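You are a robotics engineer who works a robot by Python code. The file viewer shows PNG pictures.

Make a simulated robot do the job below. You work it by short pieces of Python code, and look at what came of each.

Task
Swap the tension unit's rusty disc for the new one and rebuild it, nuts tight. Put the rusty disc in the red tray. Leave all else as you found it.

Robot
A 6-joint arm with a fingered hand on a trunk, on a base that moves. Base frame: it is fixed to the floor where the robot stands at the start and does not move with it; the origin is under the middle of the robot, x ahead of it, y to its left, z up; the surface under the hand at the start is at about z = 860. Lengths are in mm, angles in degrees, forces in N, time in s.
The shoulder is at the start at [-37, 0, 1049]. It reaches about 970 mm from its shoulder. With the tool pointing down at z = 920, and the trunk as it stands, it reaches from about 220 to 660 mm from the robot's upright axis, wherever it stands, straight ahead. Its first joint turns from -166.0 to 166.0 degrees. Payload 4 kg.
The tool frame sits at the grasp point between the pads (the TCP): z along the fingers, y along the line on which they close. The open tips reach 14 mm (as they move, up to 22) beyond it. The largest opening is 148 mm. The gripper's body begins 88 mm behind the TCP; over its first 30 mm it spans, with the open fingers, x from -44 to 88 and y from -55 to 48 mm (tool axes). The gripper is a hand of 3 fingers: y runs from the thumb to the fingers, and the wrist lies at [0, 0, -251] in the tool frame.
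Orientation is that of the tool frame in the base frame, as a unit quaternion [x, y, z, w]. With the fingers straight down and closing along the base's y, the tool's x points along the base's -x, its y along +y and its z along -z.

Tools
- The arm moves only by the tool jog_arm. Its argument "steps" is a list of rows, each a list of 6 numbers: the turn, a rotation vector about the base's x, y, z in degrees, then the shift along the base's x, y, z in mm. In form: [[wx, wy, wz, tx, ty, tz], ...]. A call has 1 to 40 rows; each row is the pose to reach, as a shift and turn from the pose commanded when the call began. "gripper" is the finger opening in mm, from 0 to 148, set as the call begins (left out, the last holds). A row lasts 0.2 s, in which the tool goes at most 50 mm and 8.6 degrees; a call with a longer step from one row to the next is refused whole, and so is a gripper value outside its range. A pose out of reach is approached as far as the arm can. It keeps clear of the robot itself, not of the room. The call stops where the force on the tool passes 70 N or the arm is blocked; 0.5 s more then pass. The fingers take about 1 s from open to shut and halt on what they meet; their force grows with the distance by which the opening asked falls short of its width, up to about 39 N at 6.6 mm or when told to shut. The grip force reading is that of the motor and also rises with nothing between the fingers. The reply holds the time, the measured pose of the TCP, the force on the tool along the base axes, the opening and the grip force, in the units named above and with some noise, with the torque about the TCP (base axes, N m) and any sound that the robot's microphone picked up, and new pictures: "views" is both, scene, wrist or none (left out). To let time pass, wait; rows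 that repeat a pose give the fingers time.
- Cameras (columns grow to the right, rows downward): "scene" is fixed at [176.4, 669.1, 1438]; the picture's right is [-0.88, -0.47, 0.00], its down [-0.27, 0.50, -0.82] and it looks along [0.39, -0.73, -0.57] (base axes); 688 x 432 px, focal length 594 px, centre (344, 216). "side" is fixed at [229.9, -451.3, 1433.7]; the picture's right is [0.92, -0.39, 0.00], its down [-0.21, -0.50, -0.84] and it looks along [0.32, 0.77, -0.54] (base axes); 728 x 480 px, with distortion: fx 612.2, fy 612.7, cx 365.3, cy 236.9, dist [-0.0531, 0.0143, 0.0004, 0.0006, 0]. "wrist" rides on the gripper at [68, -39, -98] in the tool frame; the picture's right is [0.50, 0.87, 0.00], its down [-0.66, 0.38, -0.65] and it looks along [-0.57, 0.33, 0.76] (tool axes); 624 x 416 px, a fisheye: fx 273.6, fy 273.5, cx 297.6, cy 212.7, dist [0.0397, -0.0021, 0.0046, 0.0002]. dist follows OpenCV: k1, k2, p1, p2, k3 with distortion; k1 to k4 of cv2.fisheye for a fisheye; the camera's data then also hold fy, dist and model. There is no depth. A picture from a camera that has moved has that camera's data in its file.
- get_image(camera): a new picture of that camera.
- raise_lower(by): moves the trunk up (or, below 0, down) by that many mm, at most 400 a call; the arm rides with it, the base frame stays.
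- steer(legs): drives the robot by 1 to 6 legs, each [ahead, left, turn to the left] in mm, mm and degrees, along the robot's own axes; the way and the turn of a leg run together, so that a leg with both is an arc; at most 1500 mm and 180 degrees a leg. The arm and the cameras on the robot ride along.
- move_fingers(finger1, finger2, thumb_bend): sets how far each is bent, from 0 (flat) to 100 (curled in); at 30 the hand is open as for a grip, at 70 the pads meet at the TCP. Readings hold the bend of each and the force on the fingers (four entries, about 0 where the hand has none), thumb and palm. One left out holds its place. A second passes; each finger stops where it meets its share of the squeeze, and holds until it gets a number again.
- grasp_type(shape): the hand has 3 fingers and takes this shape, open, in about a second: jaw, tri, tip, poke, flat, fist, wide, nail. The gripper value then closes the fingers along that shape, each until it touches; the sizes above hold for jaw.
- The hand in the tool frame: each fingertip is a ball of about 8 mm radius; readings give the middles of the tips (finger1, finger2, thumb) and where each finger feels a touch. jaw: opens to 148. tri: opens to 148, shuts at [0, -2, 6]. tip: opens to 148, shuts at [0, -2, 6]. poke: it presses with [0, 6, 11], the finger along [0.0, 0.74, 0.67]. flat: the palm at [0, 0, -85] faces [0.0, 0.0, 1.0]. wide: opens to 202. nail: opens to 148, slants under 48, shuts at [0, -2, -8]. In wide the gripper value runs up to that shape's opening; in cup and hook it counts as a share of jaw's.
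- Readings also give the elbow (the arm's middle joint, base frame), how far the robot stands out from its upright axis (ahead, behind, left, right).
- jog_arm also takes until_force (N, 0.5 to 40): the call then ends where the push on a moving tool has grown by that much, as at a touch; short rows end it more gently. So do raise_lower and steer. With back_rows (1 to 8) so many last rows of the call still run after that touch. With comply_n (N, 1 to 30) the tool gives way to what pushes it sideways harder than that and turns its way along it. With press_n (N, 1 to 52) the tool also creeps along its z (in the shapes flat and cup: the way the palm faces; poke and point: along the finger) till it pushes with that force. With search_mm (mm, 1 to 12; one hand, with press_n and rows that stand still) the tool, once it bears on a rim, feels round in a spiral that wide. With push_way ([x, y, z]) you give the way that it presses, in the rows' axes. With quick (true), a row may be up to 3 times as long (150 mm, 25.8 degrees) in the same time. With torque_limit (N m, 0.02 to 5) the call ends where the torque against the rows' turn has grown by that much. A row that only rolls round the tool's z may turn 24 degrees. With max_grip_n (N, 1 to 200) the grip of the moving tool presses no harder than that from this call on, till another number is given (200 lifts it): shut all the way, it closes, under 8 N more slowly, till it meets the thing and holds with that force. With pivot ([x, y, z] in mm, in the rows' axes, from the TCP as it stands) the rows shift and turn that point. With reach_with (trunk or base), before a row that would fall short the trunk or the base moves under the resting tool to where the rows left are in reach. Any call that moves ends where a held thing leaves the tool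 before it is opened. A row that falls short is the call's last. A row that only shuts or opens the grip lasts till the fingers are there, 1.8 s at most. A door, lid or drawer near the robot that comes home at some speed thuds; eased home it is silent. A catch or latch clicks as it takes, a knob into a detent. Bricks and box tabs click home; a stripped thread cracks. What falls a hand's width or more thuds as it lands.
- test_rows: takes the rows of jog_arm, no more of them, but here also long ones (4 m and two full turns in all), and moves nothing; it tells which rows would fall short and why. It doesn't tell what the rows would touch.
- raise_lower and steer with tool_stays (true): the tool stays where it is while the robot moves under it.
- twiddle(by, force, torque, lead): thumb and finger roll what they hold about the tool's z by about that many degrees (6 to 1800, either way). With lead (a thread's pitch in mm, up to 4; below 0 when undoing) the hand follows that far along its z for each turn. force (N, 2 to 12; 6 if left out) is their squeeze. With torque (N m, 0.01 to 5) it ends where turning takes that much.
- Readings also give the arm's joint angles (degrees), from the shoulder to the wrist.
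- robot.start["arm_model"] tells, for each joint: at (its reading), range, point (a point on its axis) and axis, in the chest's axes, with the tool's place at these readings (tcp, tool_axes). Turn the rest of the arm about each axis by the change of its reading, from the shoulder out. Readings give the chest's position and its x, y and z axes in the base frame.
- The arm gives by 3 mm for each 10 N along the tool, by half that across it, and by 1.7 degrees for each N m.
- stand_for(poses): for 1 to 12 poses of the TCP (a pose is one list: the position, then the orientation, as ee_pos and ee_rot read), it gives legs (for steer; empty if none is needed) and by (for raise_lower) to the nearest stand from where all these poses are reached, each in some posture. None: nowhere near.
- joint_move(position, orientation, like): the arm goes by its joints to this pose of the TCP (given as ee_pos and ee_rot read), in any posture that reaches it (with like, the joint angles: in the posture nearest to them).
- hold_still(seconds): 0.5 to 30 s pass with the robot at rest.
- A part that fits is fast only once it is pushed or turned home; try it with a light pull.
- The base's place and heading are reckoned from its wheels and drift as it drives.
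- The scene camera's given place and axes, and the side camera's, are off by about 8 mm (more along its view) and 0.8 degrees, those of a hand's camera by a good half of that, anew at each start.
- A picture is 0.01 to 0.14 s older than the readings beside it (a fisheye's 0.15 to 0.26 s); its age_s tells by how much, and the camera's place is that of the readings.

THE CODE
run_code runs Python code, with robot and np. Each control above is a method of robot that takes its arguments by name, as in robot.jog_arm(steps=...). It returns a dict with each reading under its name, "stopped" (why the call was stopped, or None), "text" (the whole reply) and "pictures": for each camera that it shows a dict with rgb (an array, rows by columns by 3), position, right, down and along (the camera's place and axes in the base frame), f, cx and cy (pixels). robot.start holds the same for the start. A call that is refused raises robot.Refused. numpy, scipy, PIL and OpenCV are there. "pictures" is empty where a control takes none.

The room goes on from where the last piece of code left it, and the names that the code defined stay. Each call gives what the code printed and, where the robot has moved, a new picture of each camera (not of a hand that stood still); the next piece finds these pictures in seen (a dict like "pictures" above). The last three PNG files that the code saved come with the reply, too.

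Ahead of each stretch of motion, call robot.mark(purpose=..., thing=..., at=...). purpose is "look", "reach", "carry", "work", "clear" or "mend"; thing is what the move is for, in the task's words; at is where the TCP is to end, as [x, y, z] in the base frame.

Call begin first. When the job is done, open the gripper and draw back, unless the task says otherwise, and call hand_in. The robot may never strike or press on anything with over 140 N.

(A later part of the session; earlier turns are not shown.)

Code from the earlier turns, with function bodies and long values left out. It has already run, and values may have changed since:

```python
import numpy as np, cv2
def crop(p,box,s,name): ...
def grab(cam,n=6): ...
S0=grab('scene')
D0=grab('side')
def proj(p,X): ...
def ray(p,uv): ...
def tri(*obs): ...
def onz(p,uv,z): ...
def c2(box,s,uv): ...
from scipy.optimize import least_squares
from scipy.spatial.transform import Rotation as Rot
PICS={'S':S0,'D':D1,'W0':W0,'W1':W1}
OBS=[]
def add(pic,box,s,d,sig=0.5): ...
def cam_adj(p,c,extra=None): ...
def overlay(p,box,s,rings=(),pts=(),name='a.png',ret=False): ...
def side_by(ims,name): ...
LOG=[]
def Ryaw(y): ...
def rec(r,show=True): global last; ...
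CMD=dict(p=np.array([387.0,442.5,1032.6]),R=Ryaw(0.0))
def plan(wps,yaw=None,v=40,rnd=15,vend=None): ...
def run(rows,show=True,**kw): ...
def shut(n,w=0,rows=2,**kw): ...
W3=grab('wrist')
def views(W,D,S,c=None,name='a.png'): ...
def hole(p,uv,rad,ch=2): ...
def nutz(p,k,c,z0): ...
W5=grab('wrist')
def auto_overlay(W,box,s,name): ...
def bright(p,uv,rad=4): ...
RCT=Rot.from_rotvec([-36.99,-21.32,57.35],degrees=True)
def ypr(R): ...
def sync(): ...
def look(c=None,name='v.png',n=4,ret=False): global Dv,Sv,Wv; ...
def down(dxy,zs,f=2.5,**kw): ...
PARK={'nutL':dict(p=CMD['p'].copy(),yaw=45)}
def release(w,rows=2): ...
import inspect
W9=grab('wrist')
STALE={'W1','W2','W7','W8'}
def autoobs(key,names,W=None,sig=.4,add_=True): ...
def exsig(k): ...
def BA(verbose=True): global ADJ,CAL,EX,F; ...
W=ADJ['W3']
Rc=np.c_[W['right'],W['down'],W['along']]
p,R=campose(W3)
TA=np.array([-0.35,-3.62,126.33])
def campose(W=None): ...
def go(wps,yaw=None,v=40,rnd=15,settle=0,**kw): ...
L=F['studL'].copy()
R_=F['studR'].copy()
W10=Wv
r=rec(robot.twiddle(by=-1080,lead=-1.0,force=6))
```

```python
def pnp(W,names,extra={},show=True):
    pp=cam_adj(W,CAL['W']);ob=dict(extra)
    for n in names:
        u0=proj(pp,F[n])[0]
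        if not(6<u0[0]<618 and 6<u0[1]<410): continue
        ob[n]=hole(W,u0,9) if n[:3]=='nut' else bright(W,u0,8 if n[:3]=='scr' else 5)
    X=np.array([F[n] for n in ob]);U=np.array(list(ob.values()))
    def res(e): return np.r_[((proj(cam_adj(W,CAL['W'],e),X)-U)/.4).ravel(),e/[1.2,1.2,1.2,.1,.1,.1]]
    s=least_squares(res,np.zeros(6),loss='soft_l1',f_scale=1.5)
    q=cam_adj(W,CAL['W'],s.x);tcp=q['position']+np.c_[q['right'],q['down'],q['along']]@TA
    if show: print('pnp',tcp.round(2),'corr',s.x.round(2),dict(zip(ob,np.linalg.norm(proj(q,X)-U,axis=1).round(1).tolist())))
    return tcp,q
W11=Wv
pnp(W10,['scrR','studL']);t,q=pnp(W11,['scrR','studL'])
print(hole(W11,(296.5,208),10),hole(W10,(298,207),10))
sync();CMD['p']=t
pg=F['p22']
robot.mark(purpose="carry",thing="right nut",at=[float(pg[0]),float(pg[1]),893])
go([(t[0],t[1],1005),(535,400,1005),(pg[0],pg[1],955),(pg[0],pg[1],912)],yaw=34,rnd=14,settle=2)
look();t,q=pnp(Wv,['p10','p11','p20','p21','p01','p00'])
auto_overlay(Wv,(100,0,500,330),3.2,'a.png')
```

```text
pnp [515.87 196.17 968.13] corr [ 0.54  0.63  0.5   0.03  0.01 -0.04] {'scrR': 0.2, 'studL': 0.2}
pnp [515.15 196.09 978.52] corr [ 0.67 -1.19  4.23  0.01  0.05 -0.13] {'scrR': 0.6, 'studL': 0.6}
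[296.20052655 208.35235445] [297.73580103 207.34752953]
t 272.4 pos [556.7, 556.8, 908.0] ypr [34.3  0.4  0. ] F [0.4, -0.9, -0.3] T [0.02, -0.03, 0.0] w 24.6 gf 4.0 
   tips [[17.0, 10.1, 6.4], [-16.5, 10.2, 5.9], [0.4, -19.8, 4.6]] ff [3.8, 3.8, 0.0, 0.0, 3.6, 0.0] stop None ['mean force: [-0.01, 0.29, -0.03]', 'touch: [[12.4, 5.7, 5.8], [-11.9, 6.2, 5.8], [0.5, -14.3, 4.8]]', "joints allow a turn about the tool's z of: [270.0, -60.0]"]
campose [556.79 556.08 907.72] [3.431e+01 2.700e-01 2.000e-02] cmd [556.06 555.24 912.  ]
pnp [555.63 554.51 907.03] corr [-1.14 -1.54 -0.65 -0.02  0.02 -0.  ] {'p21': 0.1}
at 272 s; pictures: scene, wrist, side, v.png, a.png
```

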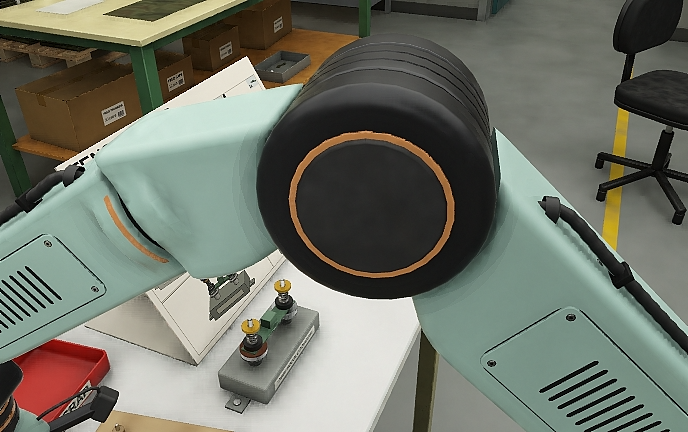

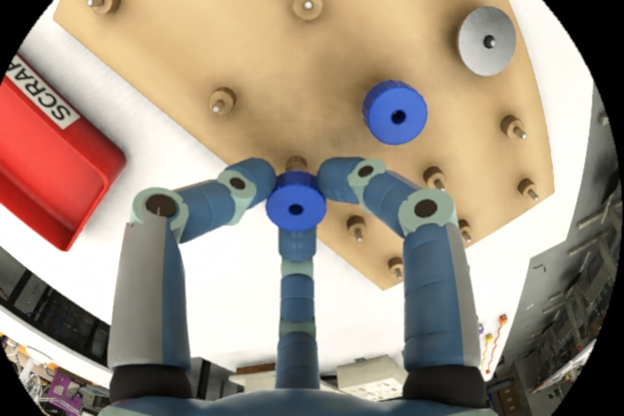

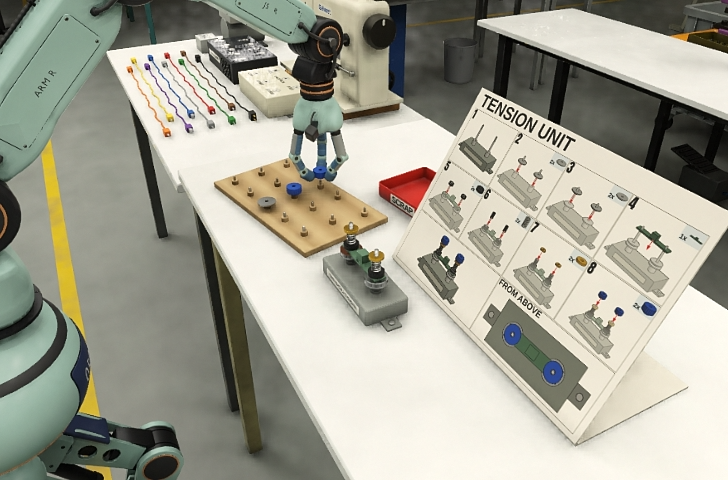

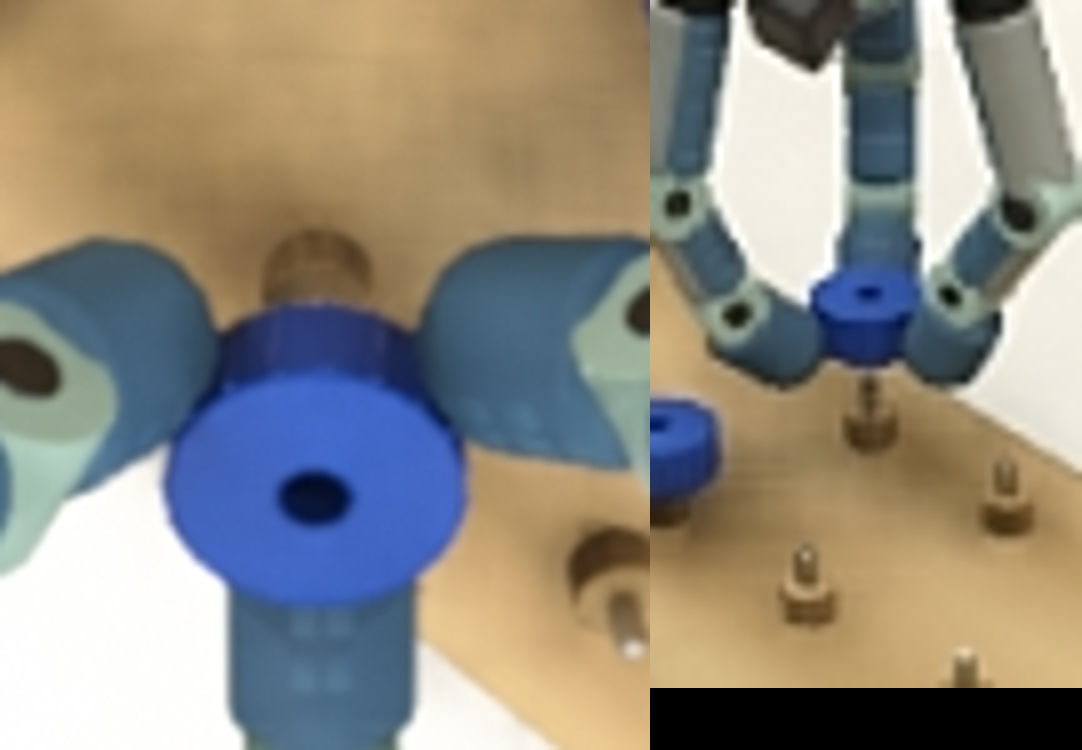

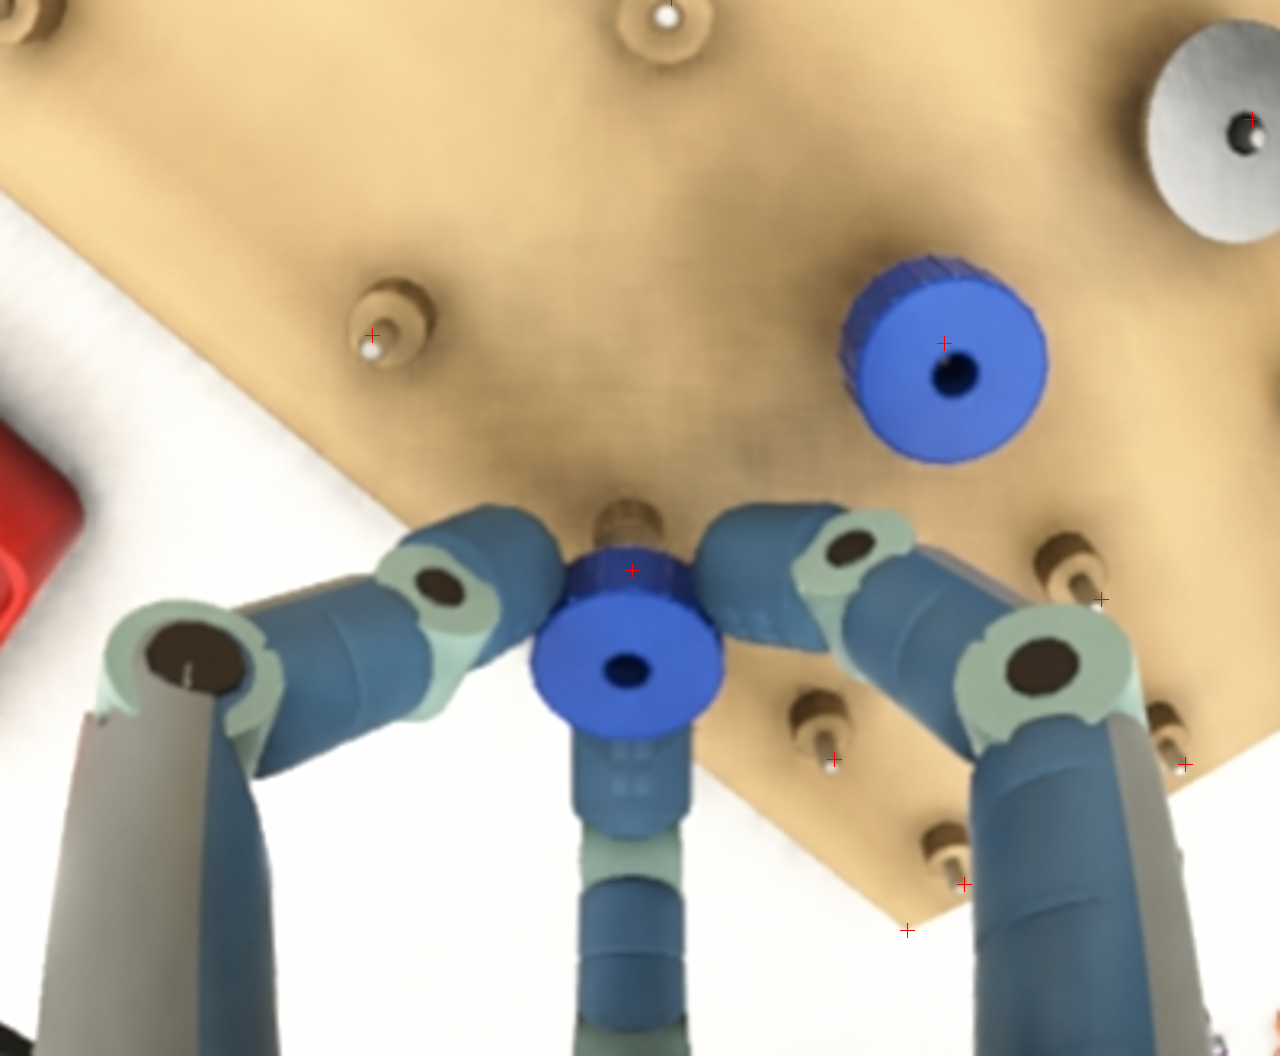

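```python
W12=Wv
ex={n:bright(W12,c2((100,0),3.2,uv),4) for n,uv in dict(p11=(667,16),p21=(371,351),p23=(830,767),p14=(1180,769),p03=(1340,440),p04=(1392,632)).items()}
print(ex)
t,q=pnp(W12,[],ex)
uv=hole(W12,(296,209),10);print(uv,hole(Dv,proj(cam_adj(Dv,CAL['D']),t+[0,0,2])[0],3.5))
print(tri((q,uv),(cam_adj(Dv,CAL['D']),hole(Dv,proj(cam_adj(Dv,CAL['D']),t+[0,0,2])[0],3.5))))
overlay(q,(100,0,560,330),3,pts=[F[n] for n in F],rings=[(F['p22'],877.3,6,'cyan'),(F['p22'],869.3,6,'cyan')],name='a.png')
print(np.c_[W12['right'],W12['down'],W12['along']].T@(np.array(last['ee_pos'])-W12['position']))
```

```text
{'p11': array([307.90742101,   4.49963262]), 'p21': array([215.2916361 , 108.95597946]), 'p23': array([359.14414414, 239.51351351]), 'p14': array([468.38697318, 240.55555556]), 'p03': array([523.94600675, 136.06299213]), 'p04': array([536.11272727, 198.57090909])}
pnp [555.38 554.38 907.65] corr [-1.43 -1.66 -0.04 -0.02  0.01 -0.03] {'p11': 0.1, 'p21': 0.0, 'p23': 0.1, 'p14': 0.1, 'p03': 0.0, 'p04': 0.1}
[295.50539584 209.09659116] [319.94488978 169.26452906]
(array([556.1, 553.6, 911.3]), [0.3, 0.3])
[  0.73319  -4.39631 125.94872]
at 272 s; pictures: a.png
```

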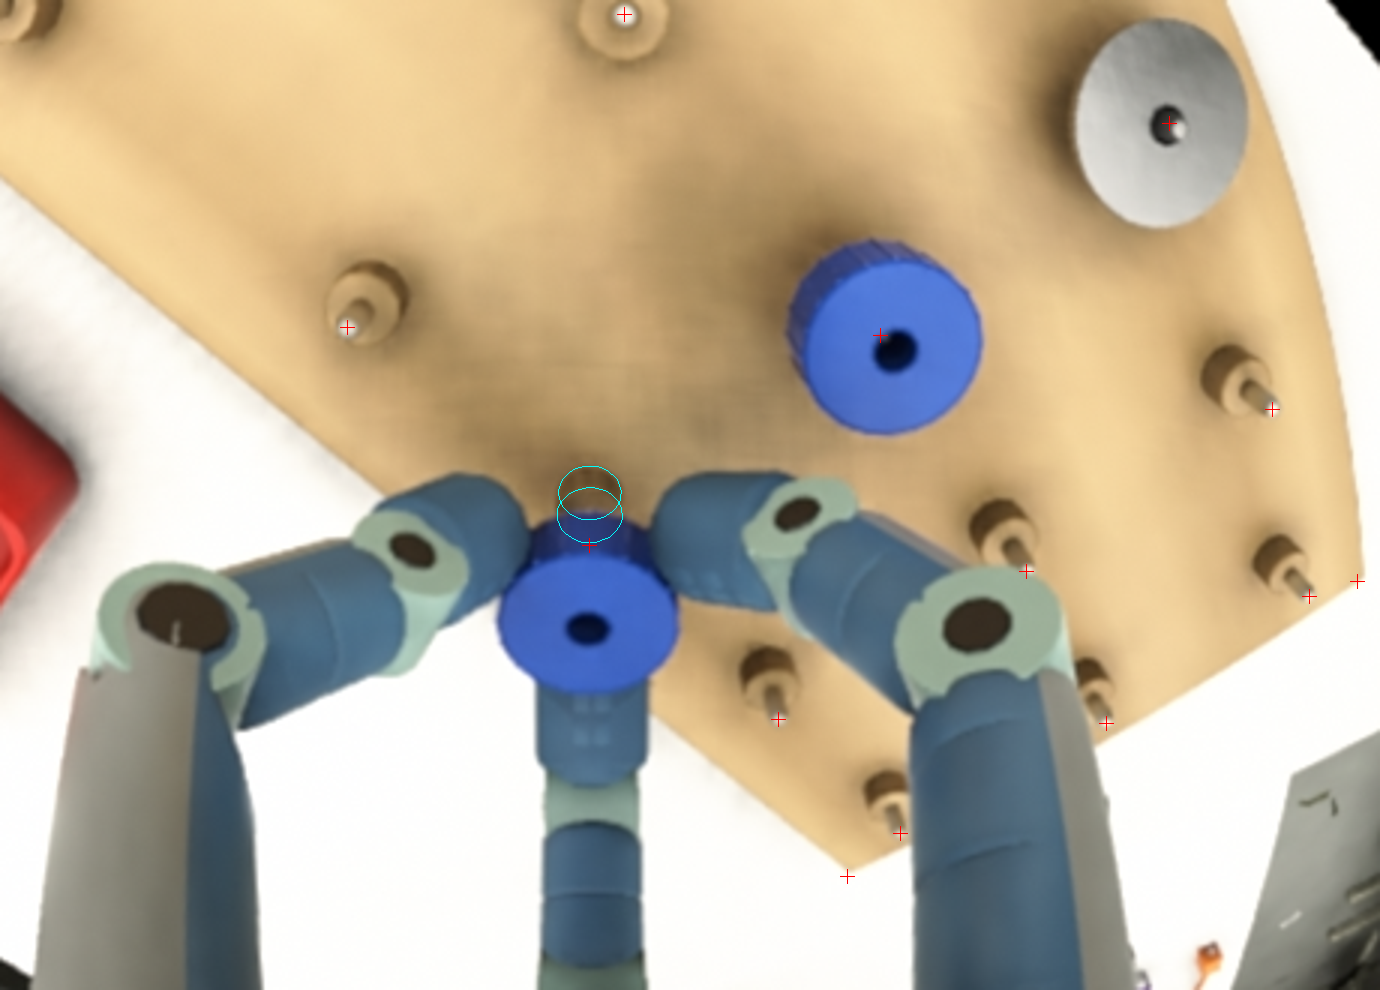

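```python
CMD['p']=t.copy()
def down(dxy,zs,f=2.5,**kw):
    p0=CMD['p'].copy();c0=campose()[0]
    rows=[[0,0,0,float(dxy[0]),float(dxy[1]),-float(z)] for z in zs]
    r=run(rows,until_force=f,**kw)
    dz=campose()[0][2]-c0[2]
    if r['stopped']: CMD['p']=p0+[dxy[0],dxy[1],dz]
    print('went down',round(-dz,2),'to',CMD['p'].round(2))
    return r
def rec(r,show=True):
    global last
    last=r;LOG.append({k:v for k,v in r.items() if k not in('pictures',)})
    if show:
        ex=[l for l in r['text'].split('\n') if l.split(':')[0] not in ('time','ee_pos','ee_rot','ft_force','torque','gripper_width','grasp_force','shape','bend','finger forces','fingertips','joint angles','elbow','trunk travel left (down, up)','robot x, y, heading','stands out','chest position','chest axes') and not l.startswith(('joints allow','stopped'))]
        print('t',r['time'],'pos',r['ee_pos'],'ypr',ypr(Rot.from_quat(r['ee_rot'])).round(1).tolist(),'F',r['ft_force'],'w',r['gripper_width'],'ff',r['finger forces'],'J6',r['joint angles'][-1],'\n   tips',np.array(r['fingertips']).tolist(),ex,('STOP: '+r['stopped'][:110]) if r['stopped'] else '')
    return r
def run(rows,show=True,**kw):
    r=robot.jog_arm(steps=rows,**kw)
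    CMD['p']=CMD['p']+np.array(rows[-1][3:]);CMD['R']=Rot.from_rotvec(np.radians(rows[-1][:3]))*CMD['R']
    rec(r,show)
    if r['stopped']: CMD['p']=campose()[0]
    return r
down((0.25,0.9),[1,3.5,6,8.5,11,12.5,13.5,14.5,15.5,16.5,17.5,18.5])
look()
```

```text
t 275.2 pos [555.8, 555.6, 893.9] ypr [34.3, 0.2, 0.0] F [0.2, -0.4, 0.9] w 24.6 ff [4.4, 5.1, 0.1, 0.1, 5.2, 0.0] J6 -104.2 
   tips [[17.0, 10.1, 6.4], [-16.3, 9.2, 6.6], [0.4, -19.8, 4.6]] ['touch: [[11.7, 5.5, 5.9], [-12.6, 7.3, 5.9], [0.5, -14.0, 4.6]]'] STOP: stopped in row 12: the force on the tool changed by as much as was asked; the commanded pose now lies on the r
went down 14.85 to [555.63 555.28 892.8 ]
campose [556.03 555.24 892.87] [34.24  0.3   0.07] cmd [555.63 555.28 892.8 ]
at 275 s; pictures: scene, wrist, side, v.png
```

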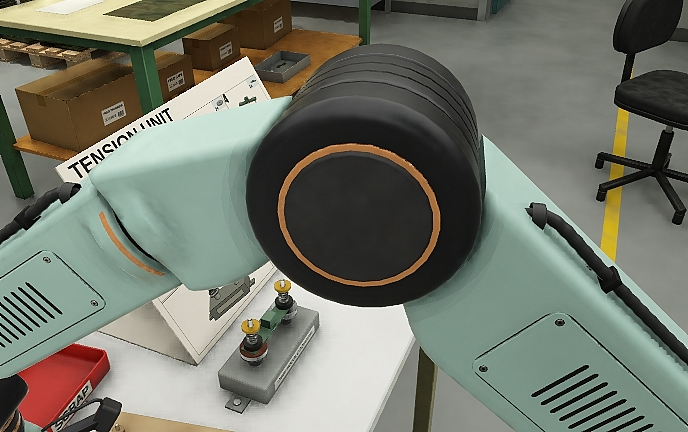

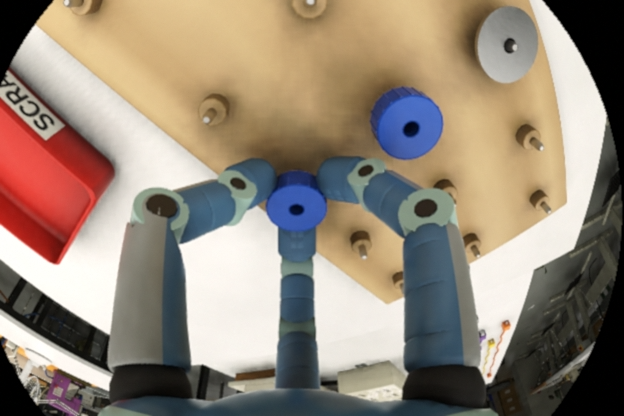

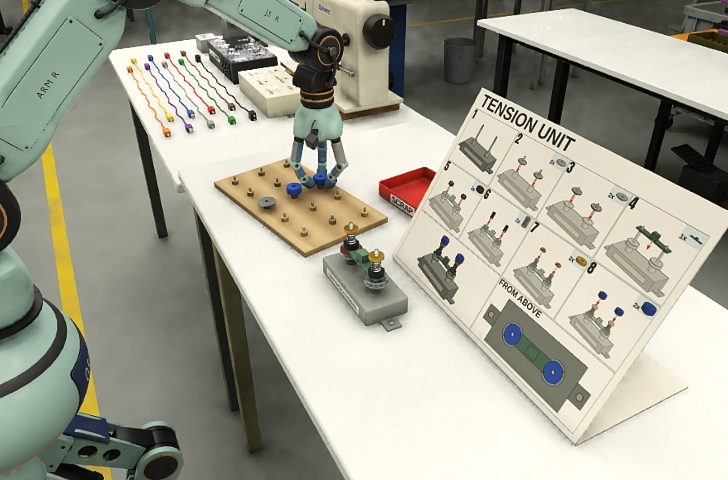

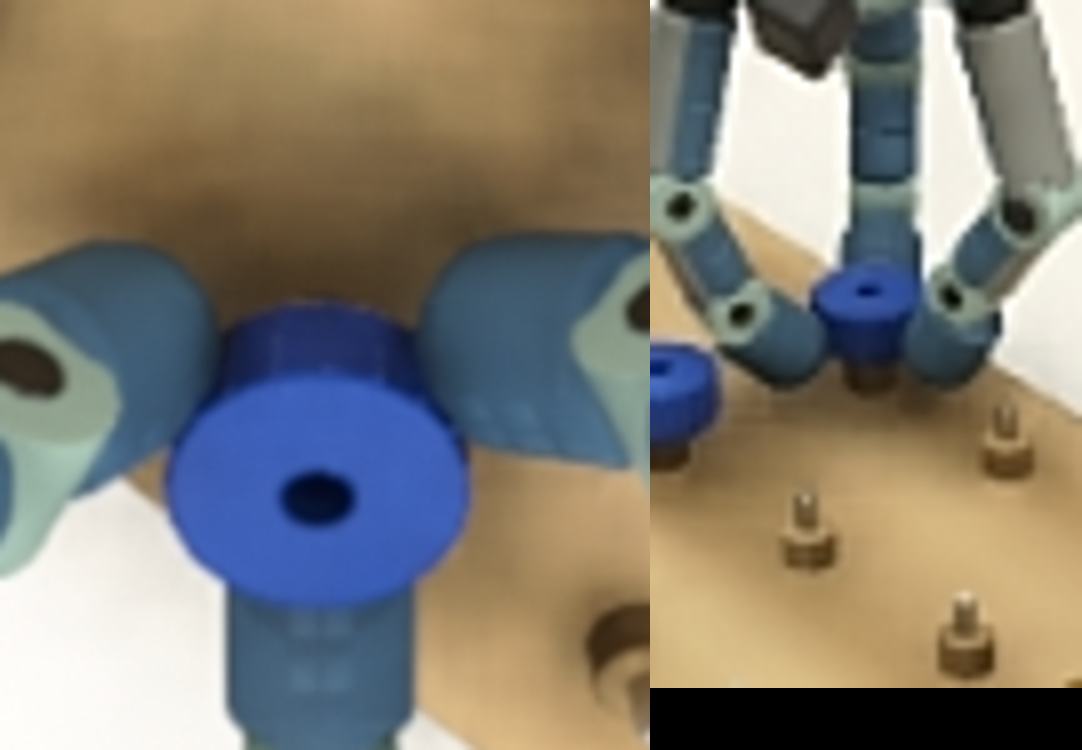

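```python
PARK['nutR']=dict(p=CMD['p'].copy(),yaw=34)
Sv=grab('scene',8);Dv=grab('side',8)
st=[(960.5,2.3,'red'),(950.5,11,'cyan'),(946.5,11,'cyan'),(925,12,'magenta'),(918,12,'magenta'),(913.5,17,'lime')]
rings=[(c,z,r,col) for c in (L,R_) for z,r,col in st]
overlay(cam_adj(Sv,CAL['S']),(232,272,302,362),13,rings,name='a.png')
overlay(cam_adj(Dv,CAL['D']),(335,218,395,295),15,rings,name='b.png')
t10,q10=pnp(W10,['scrR','studL'])
side_by([overlay(ADJ['W9'],(380,55,460,135),10,rings,ret=True),overlay(q10,(320,200,385,290),10,rings,ret=True)],'c.png')
```

```text
pnp [515.87 196.17 968.13] corr [ 0.54  0.63  0.5   0.03  0.01 -0.04] {'scrR': 0.2, 'studL': 0.2}
at 275 s; pictures: a.png, b.png, c.png
```

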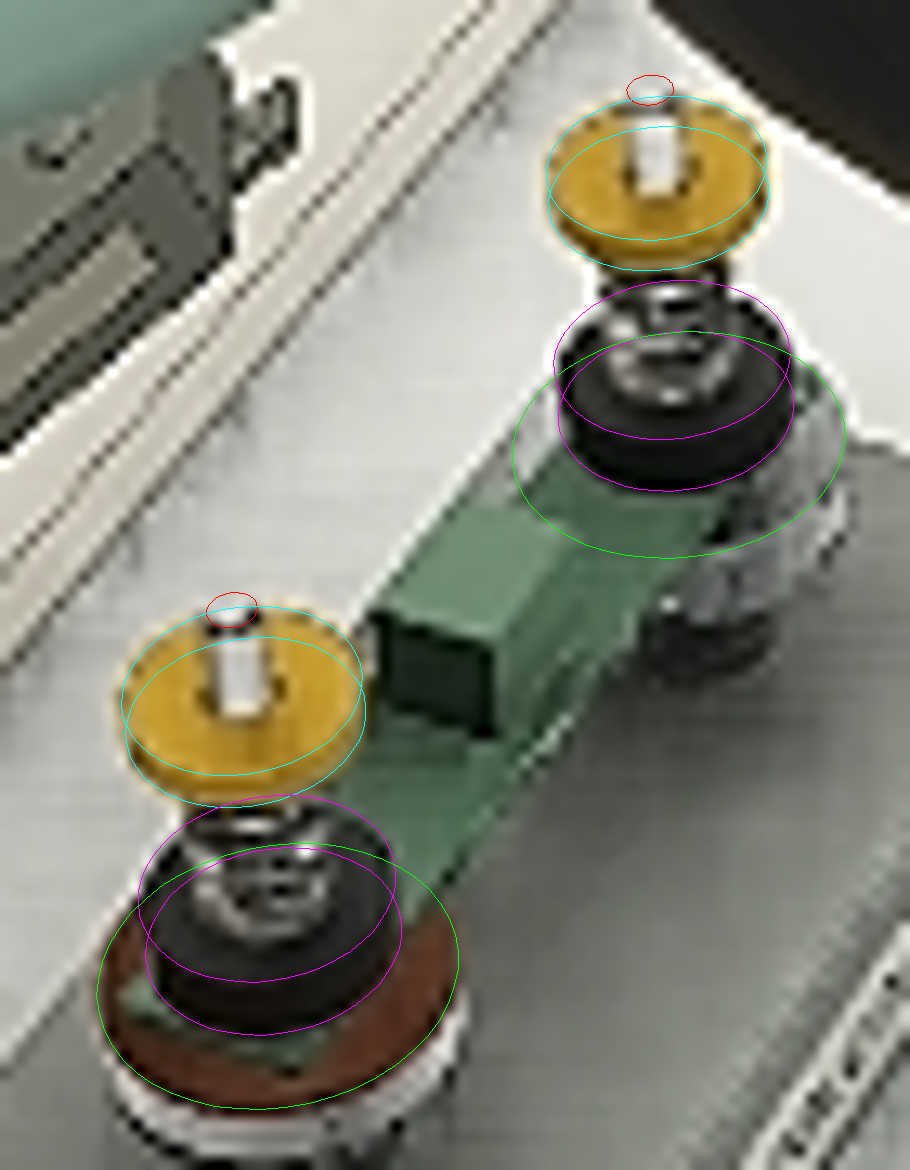

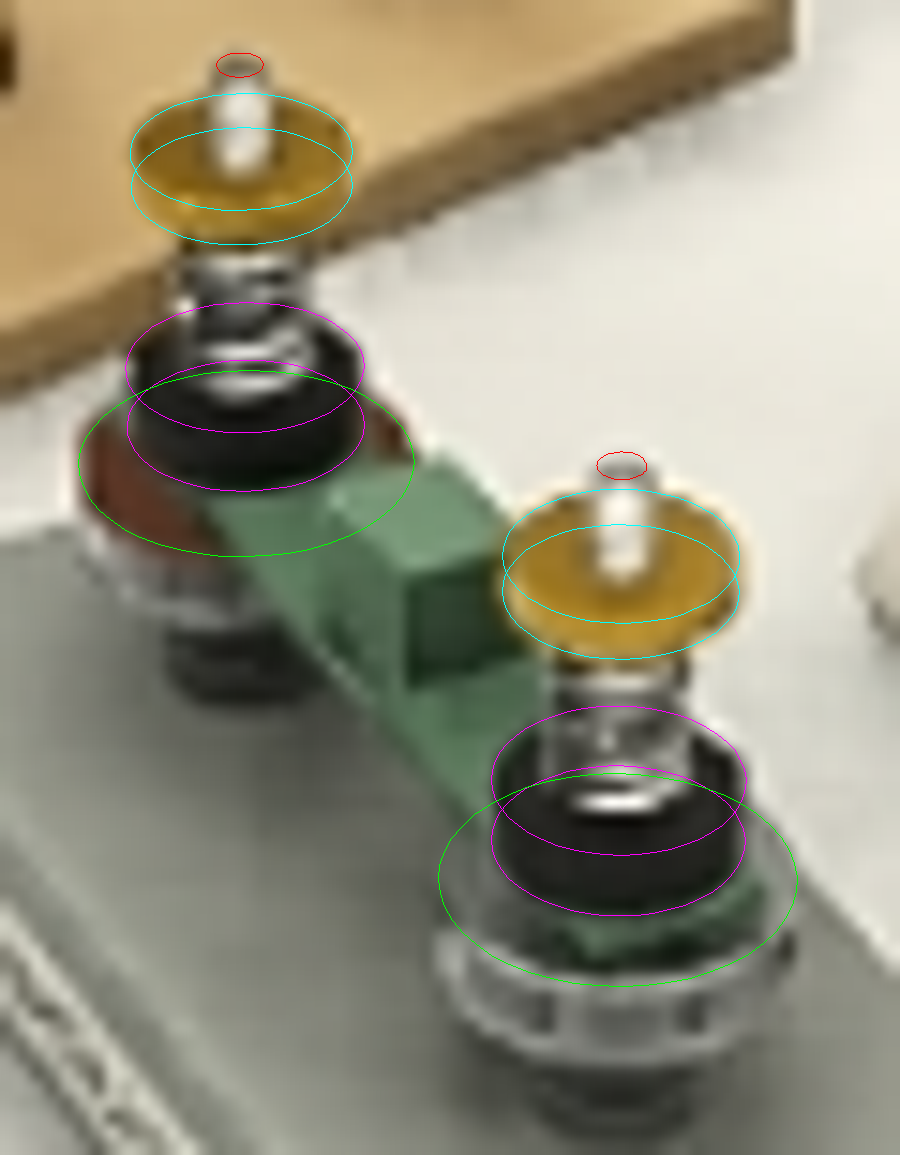

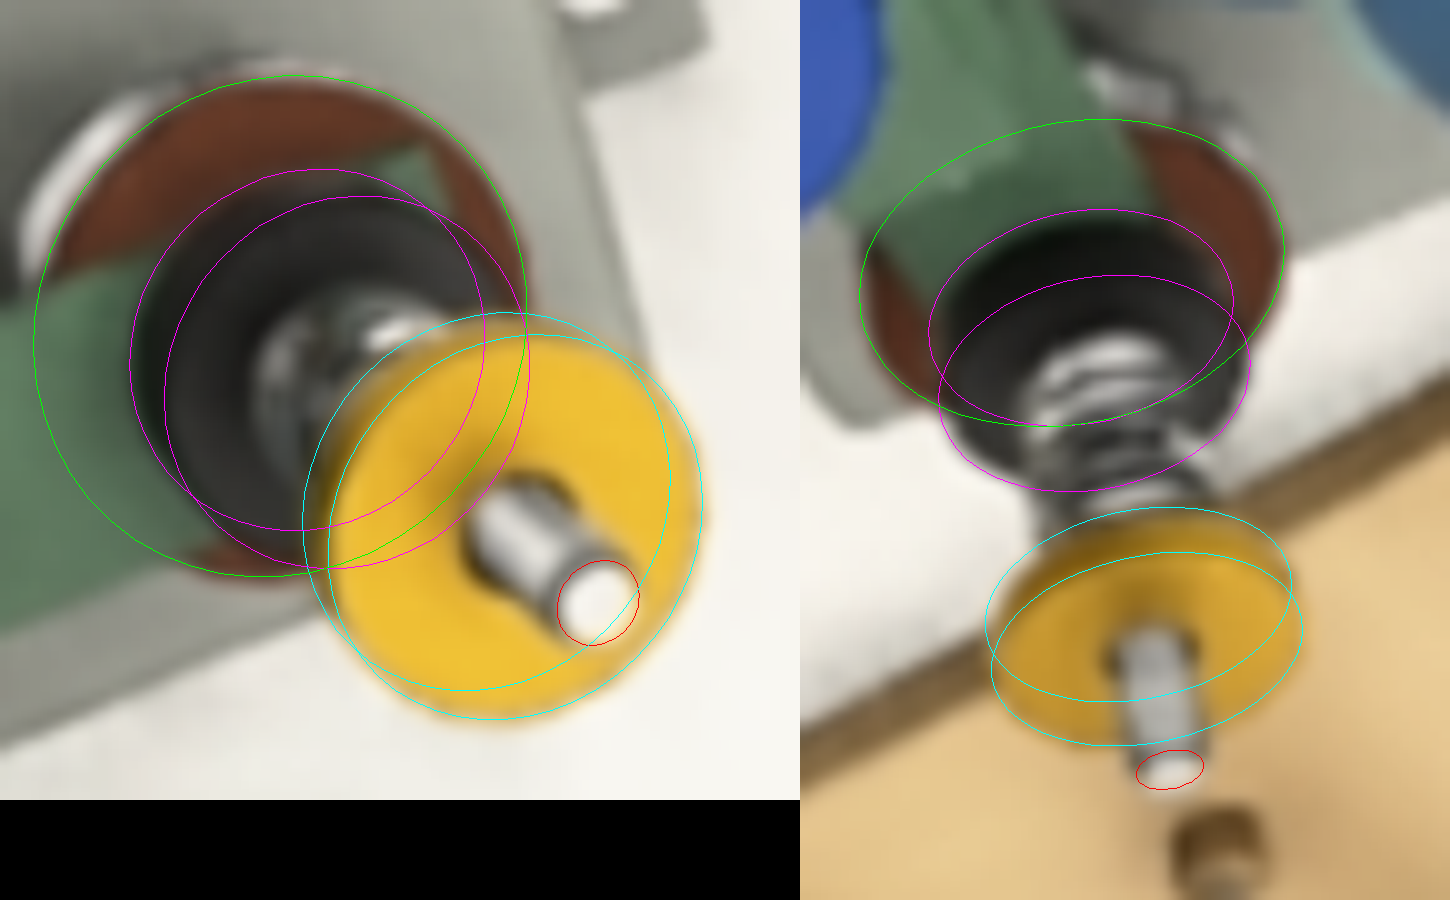

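```python
F['p02']=(F['p01']+F['p03'])/2
FREE=set('p%d%d'%(i,j) for i in range(3) for j in range(5))-{'p12','p22','p02'}
def detect(W,pp,n):
    u0=proj(pp,F[n])[0]
    if not(5<u0[0]<618 and 5<u0[1]<410) or np.hypot(u0[0]-298,u0[1]-213)>300: return None
    d=np.linalg.norm(F[n]-pp['position']);rp=273*{'p':1.6,'sc':4.5,'st':2.3}[n[0] if n[0]=='p' else n[:2]]/d
    B=cv2.GaussianBlur(W['rgb'][...,2].astype(np.float32),(0,0),max(rp*.6,.7))-cv2.GaussianBlur(W['rgb'][...,2].astype(np.float32),(0,0),rp*2.2)
    sr=int(273*2.8/d)+1;x0,y0=int(round(u0[0])),int(round(u0[1]))
    xa,ya=max(x0-sr,0),max(y0-sr,0);sub=B[ya:y0+sr+1,xa:x0+sr+1];j,i=np.unravel_index(sub.argmax(),sub.shape)
    if sub.max()<12 or i in(0,sub.shape[1]-1) or j in(0,sub.shape[0]-1): return None
    c=W['rgb'][ya+j,xa+i].astype(float)
    if c[2]<140 or c[2]>c[0]+15: return None
    return bright(W,(xa+i,ya+j),rp*1.35+1)
def locate(W,names=None,extra={},prior=None,show=True):
    names=sorted(FREE)+['scrL','scrR','studL','studR'] if names is None else names
    e0=np.zeros(6)
    if prior is not None: e0[:3]=0.5*(prior-campose(W)[0])
    pp=cam_adj(W,CAL['W'],e0);ob={n:detect(W,pp,n) for n in names};ob={n:u for n,u in ob.items() if u is not None};ob.update(extra)
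    while True:
        if not ob: print('nothing seen');return campose(W)[0]+e0[:3],pp
        X=np.array([F[n] for n in ob]);U=np.array(list(ob.values()))
        def res(e): return np.r_[((proj(cam_adj(W,CAL['W'],e),X)-U)/.35).ravel(),(e-e0)/[.9,.9,.9,.1,.1,.1]]
        s=least_squares(res,e0,loss='soft_l1',f_scale=1.5)
        q=cam_adj(W,CAL['W'],s.x);er=np.linalg.norm(proj(q,X)-U,axis=1)
        if er.max()<1.1: break
        ob.pop(list(ob)[er.argmax()])
    tcp=q['position']+np.c_[q['right'],q['down'],q['along']]@TA
    if show: print('locate',tcp.round(2),'cmd',CMD['p'].round(2),'corr',s.x.round(2),dict(zip(ob,er.round(1).tolist())))
    return tcp,q
for W in (W12,W10,W9,W5): locate(W)
robot.mark(purpose="clear",thing="right nut",at=[556,555,930])
release(38)
t,q=locate(grab('wrist'),prior=CMD['p']);CMD['p']=t
robot.mark(purpose="reach",thing="left washer",at=[float(L[0]),float(L[1]),954.3])
go([(t[0],t[1],950),(525,380,995),(L[0],L[1],995),(L[0],L[1],954.3)],yaw=34,rnd=22,settle=2,gripper=36)
look();t,q=locate(Wv,prior=CMD['p'])
```

```text
locate [555.51 554.47 907.49] cmd [555.63 555.28 892.8 ] corr [-1.19 -1.54 -0.13 -0.04  0.07 -0.02] {'p03': 0.2, 'p04': 0.2, 'p13': 0.5, 'p14': 0.2, 'p21': 0.2, 'p23': 0.1, 'p24': 0.5}
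locate [515.92 196.51 967.72] cmd [555.63 555.28 892.8 ] corr [ 0.59  1.18  0.25 -0.1   0.01 -0.03] {'p00': 0.4, 'p10': 0.5, 'scrR': 0.1, 'studL': 0.9}
locate [515.26 195.93 985.28] cmd [555.63 555.28 892.8 ] corr [-0.15  0.19 -0.28  0.01  0.02  0.01] {'p10': 0.1, 'p20': 0.2, 'scrL': 0.2, 'scrR': 0.1}
locate [509.59 274.69 970.8 ] cmd [555.63 555.28 892.8 ] corr [-0.17  0.1  -0.24 -0.04  0.01  0.01] {'p00': 0.1, 'p13': 0.2}
t 276.4 pos [555.8, 555.6, 893.4] ypr [34.3, 0.4, 0.0] F [0.6, -0.5, -1.0] w 38.2 ff [0.0, 0.0, 0.1, 0.0, 0.0, 0.1] J6 -104.2 
   tips [[22.6, 13.2, 6.9], [-24.5, 13.3, 6.1], [0.3, -26.9, 5.6]] ['mean force: [-0.11, -0.25, 0.42]'] 
locate [555.89 555.27 891.74] cmd [555.63 555.28 892.8 ] corr [-0.17 -0.07 -0.7  -0.02 -0.01  0.04] {'p03': 0.2, 'p21': 0.1, 'p23': 0.2}
t 279.7 pos [510.4, 276.9, 955.1] ypr [34.4, 0.0, -0.0] F [-0.9, 0.6, 0.2] w 34.9 ff [0.1, 0.0, 0.0, 0.1, 0.1, 0.1] J6 -138.5 
   tips [[21.7, 13.1, 6.1], [-22.0, 12.7, 6.0], [-0.2, -25.6, 6.1]] ['mean force: [-0.14, 0.28, -0.12]'] 
campose [509.26 276.63 955.6 ] [ 3.419e+01 -1.500e-01 -3.000e-02] cmd [509.8 276.1 954.3]
locate [510.16 276.05 954.32] cmd [509.8 276.1 954.3] corr [ 1.09 -0.42 -1.1  -0.13  0.03  0.11] {'p00': 0.3, 'p10': 0.5, 'p11': 0.2, 'studR': 0.2}
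at 280 s; pictures: scene, wrist, side, v.png
```

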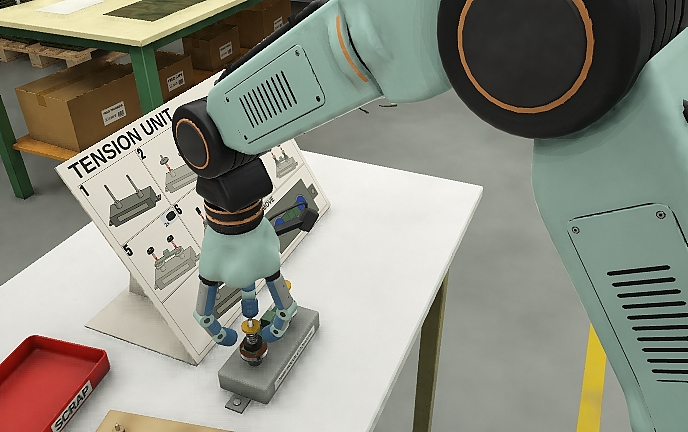

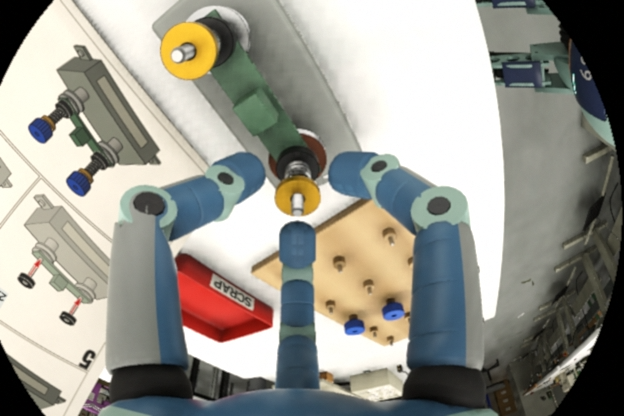

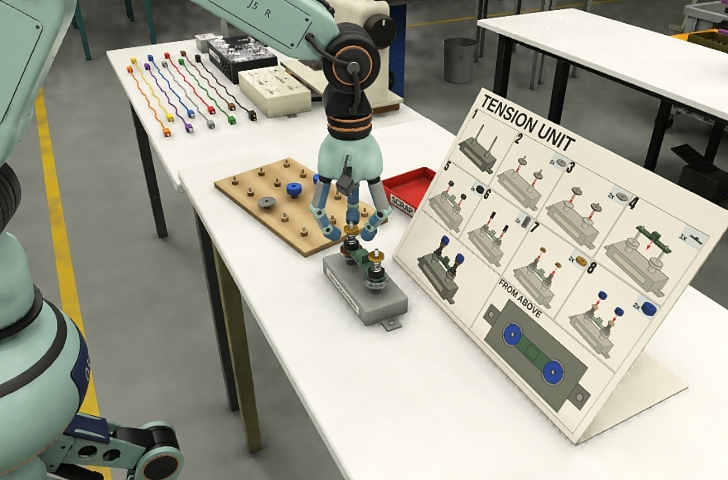

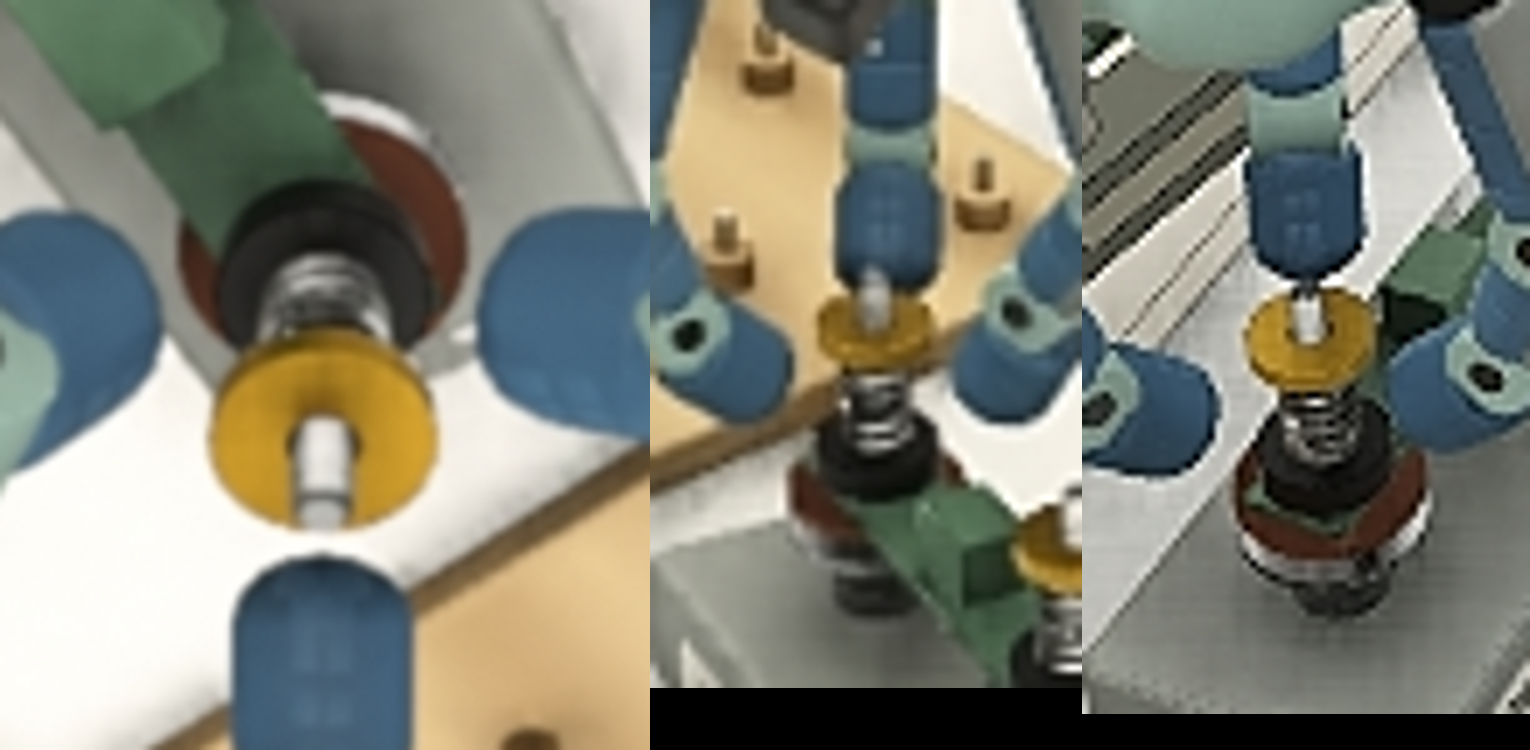

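```python
CMD['p']=(CMD['p']+t)/2
shut(6)
look(name='v0.png')
pg=F['p01']
robot.mark(purpose="carry",thing="left washer",at=[float(pg[0]),float(pg[1]),887])
if min(last['finger forces'][0],last['finger forces'][1],last['finger forces'][4])>1.5 and 16<last['gripper_width']<23:
    p=CMD['p']
    go([(p[0],p[1],995),(480,380,985),(pg[0],pg[1],940),(pg[0],pg[1],901)],yaw=34,rnd=14,settle=2)
    look();t,q=locate(Wv,prior=CMD['p'])
```

```text
t 281.3 pos [510.5, 277.1, 955.1] ypr [34.4, -0.1, -0.1] F [0.4, -0.1, -0.5] w 18.4 ff [4.1, 3.4, 0.0, 0.0, 3.7, 0.0] J6 -138.4 
   tips [[16.1, 9.3, 6.4], [-12.3, 6.9, 4.9], [1.1, -17.3, 5.9]] ['mean force: [0.17, 0.14, 0.01]', 'touch: [[11.6, 5.2, 6.4], [-6.5, 4.5, 6.0], [1.8, -11.4, 5.8]]'] 
campose [509.29 276.81 955.7 ] [34.19 -0.17 -0.04] cmd [509.98 276.08 954.31]
t 283.8 pos [458.6, 464.8, 902.7] ypr [34.3, -0.0, -0.1] F [0.7, -0.5, -1.3] w 19.3 ff [5.3, 3.9, 0.1, 0.1, 5.5, 0.0] J6 -111.5 
   tips [[15.8, 7.8, 6.0], [-12.7, 8.4, 5.8], [0.2, -17.1, 5.3]] ['mean force: [-0.05, -0.4, -0.72]', 'touch: [[12.2, 5.5, 5.4], [-7.1, 5.4, 6.0], [1.4, -11.6, 5.2]]'] 
campose [458.43 464.26 903.17] [34.25 -0.18 -0.15] cmd [457.75 463.91 901.  ]
locate [458.18 464.09 901.91] cmd [457.75 463.91 901.  ] corr [-0.21 -0.13 -1.22 -0.04  0.    0.03] {'p00': 0.1, 'p10': 0.1, 'p11': 0.3, 'p13': 0.1}
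at 284 s; pictures: scene, wrist, side, v0.png, v.png
```

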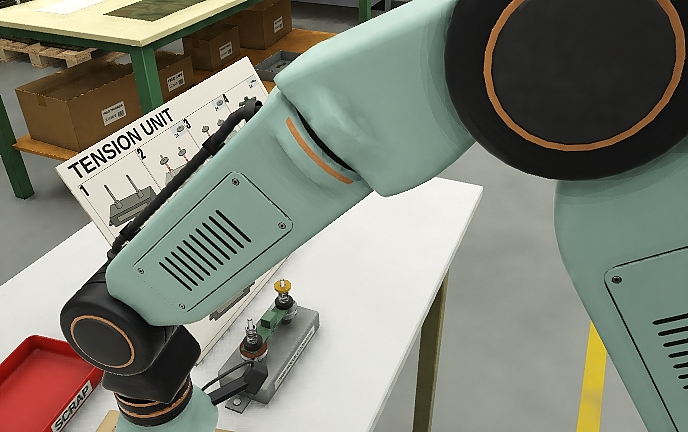

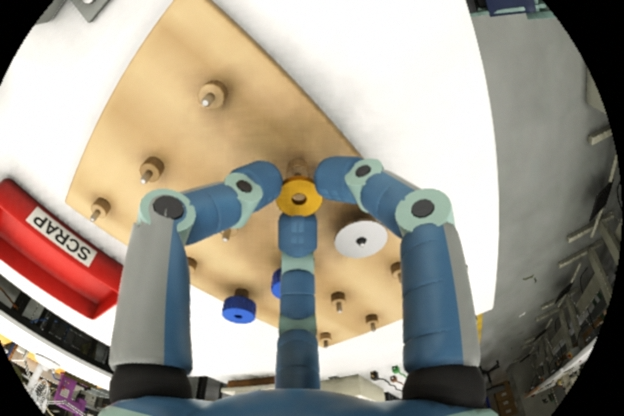

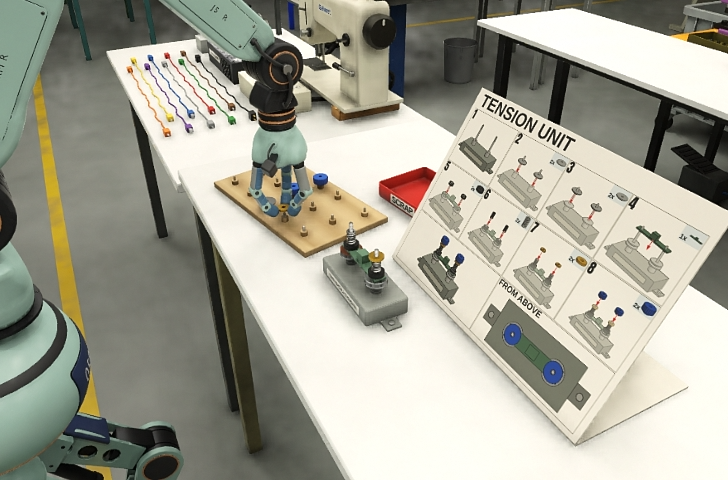

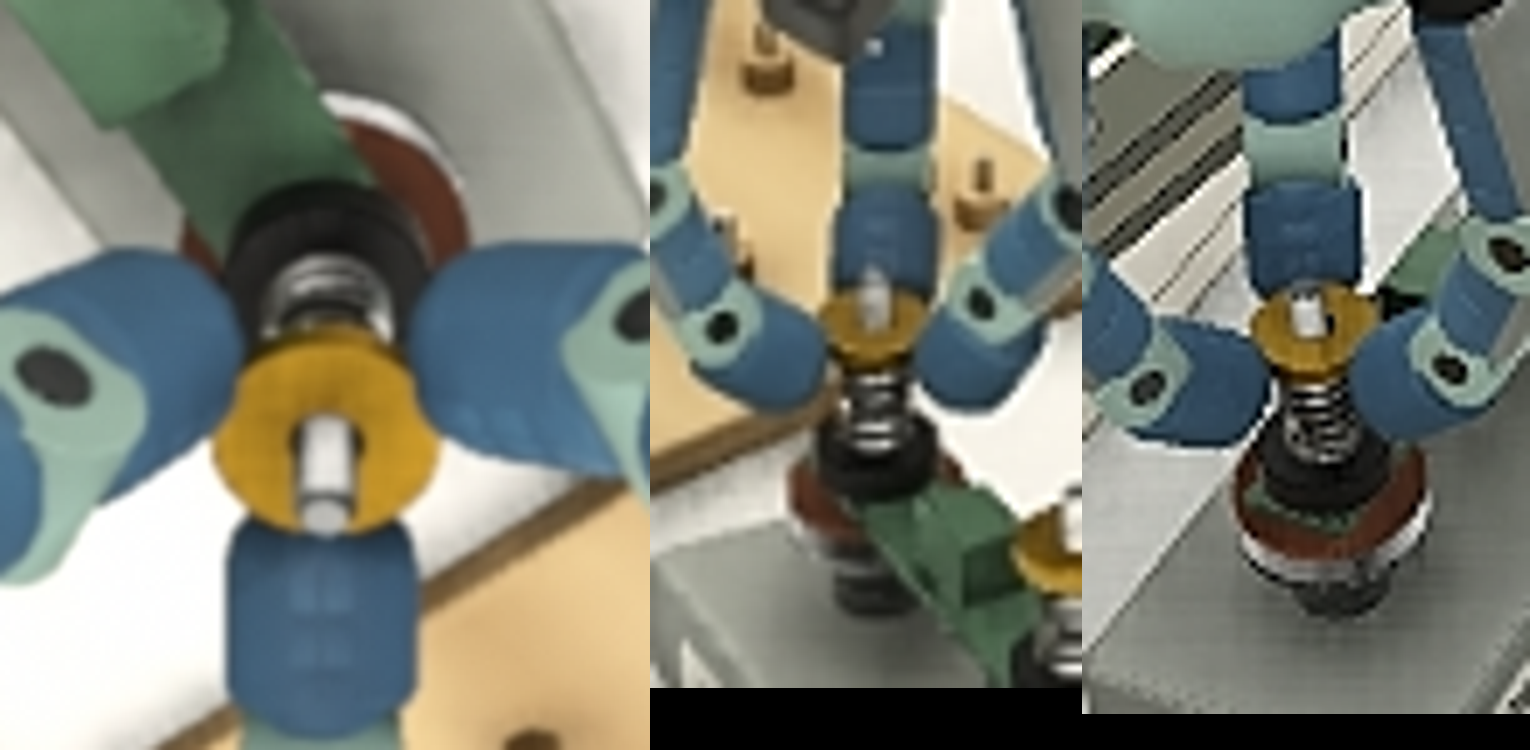

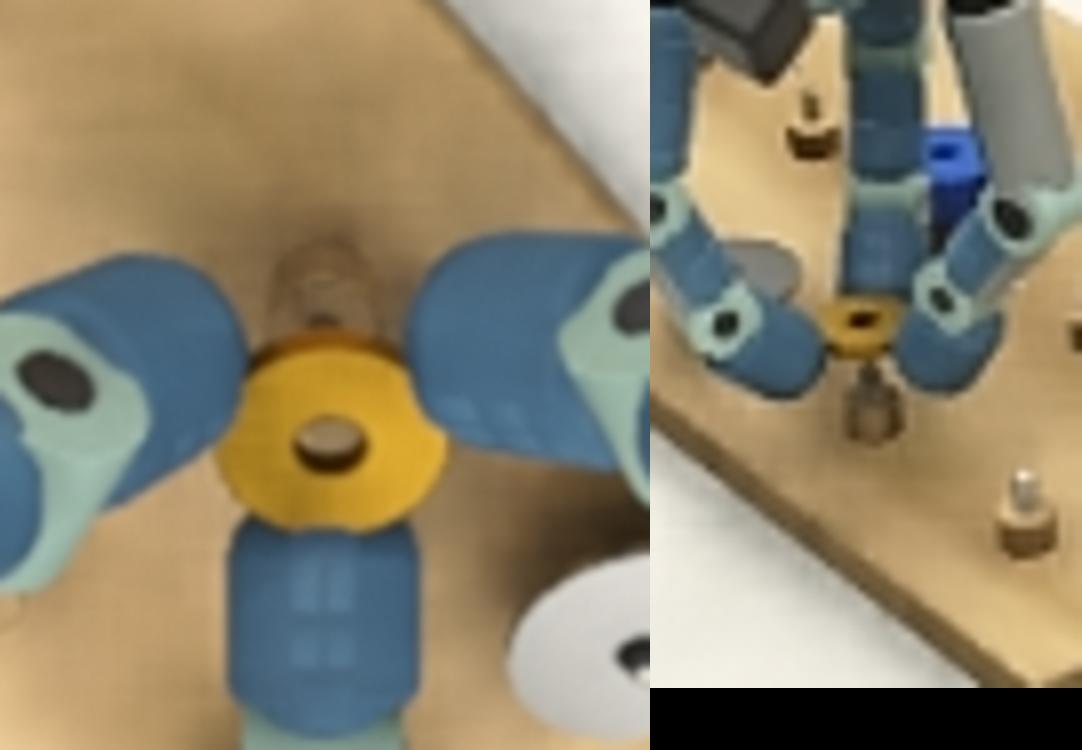

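```python
def tipcentre(n=1):
    C=[]
    for l in LOG[-n:]:
        T=np.array(l['fingertips'])[:,:2];A=np.c_[2*T,np.ones(3)];s=np.linalg.solve(A,(T**2).sum(1));C.append(s[:2])
    c=np.mean(C,0);return CMD['R'].apply([c[0],c[1],0])[:2]
def vpix(u,v): return c2((233,110),5,(u,v))
h=onz(q,vpix(331,445),t[2]-3.8);print(h,t[:2]+tipcentre(2),pg)
c=(h[:2]+t[:2]+tipcentre(2))/2;d=pg[:2]-c;print(d)
CMD['p']=t.copy()
down(d,[1,3.5,6,8.5,11,12.5,13.5,14.5,15.5,16.5,17.5])
look()
```

```text
[457.1 463.8 898.1] [456.832064   462.49949001] [457.74598294 463.90849518 886.99842172]
[0.77995094 0.75875017]
t 286.7 pos [459.5, 463.9, 887.1] ypr [34.4, -0.1, -0.1] F [0.2, 0.4, 0.7] w 20.5 ff [5.9, 4.8, 0.0, 0.0, 5.5, 0.1] J6 -111.4 
   tips [[16.2, 8.3, 4.3], [-12.6, 7.0, 4.8], [0.2, -17.1, 5.3]] ['touch: [[11.1, 5.3, 4.5], [-7.5, 6.1, 6.2], [0.7, -10.4, 5.3]]'] STOP: stopped in row 11: the force on the tool changed by as much as was asked; the commanded pose now lies on the r
went down 16.51 to [458.96 464.85 885.4 ]
campose [458.07 463.23 886.67] [34.25 -0.08 -0.11] cmd [458.96 464.85 885.4 ]
at 287 s; pictures: scene, wrist, side, v.png
```

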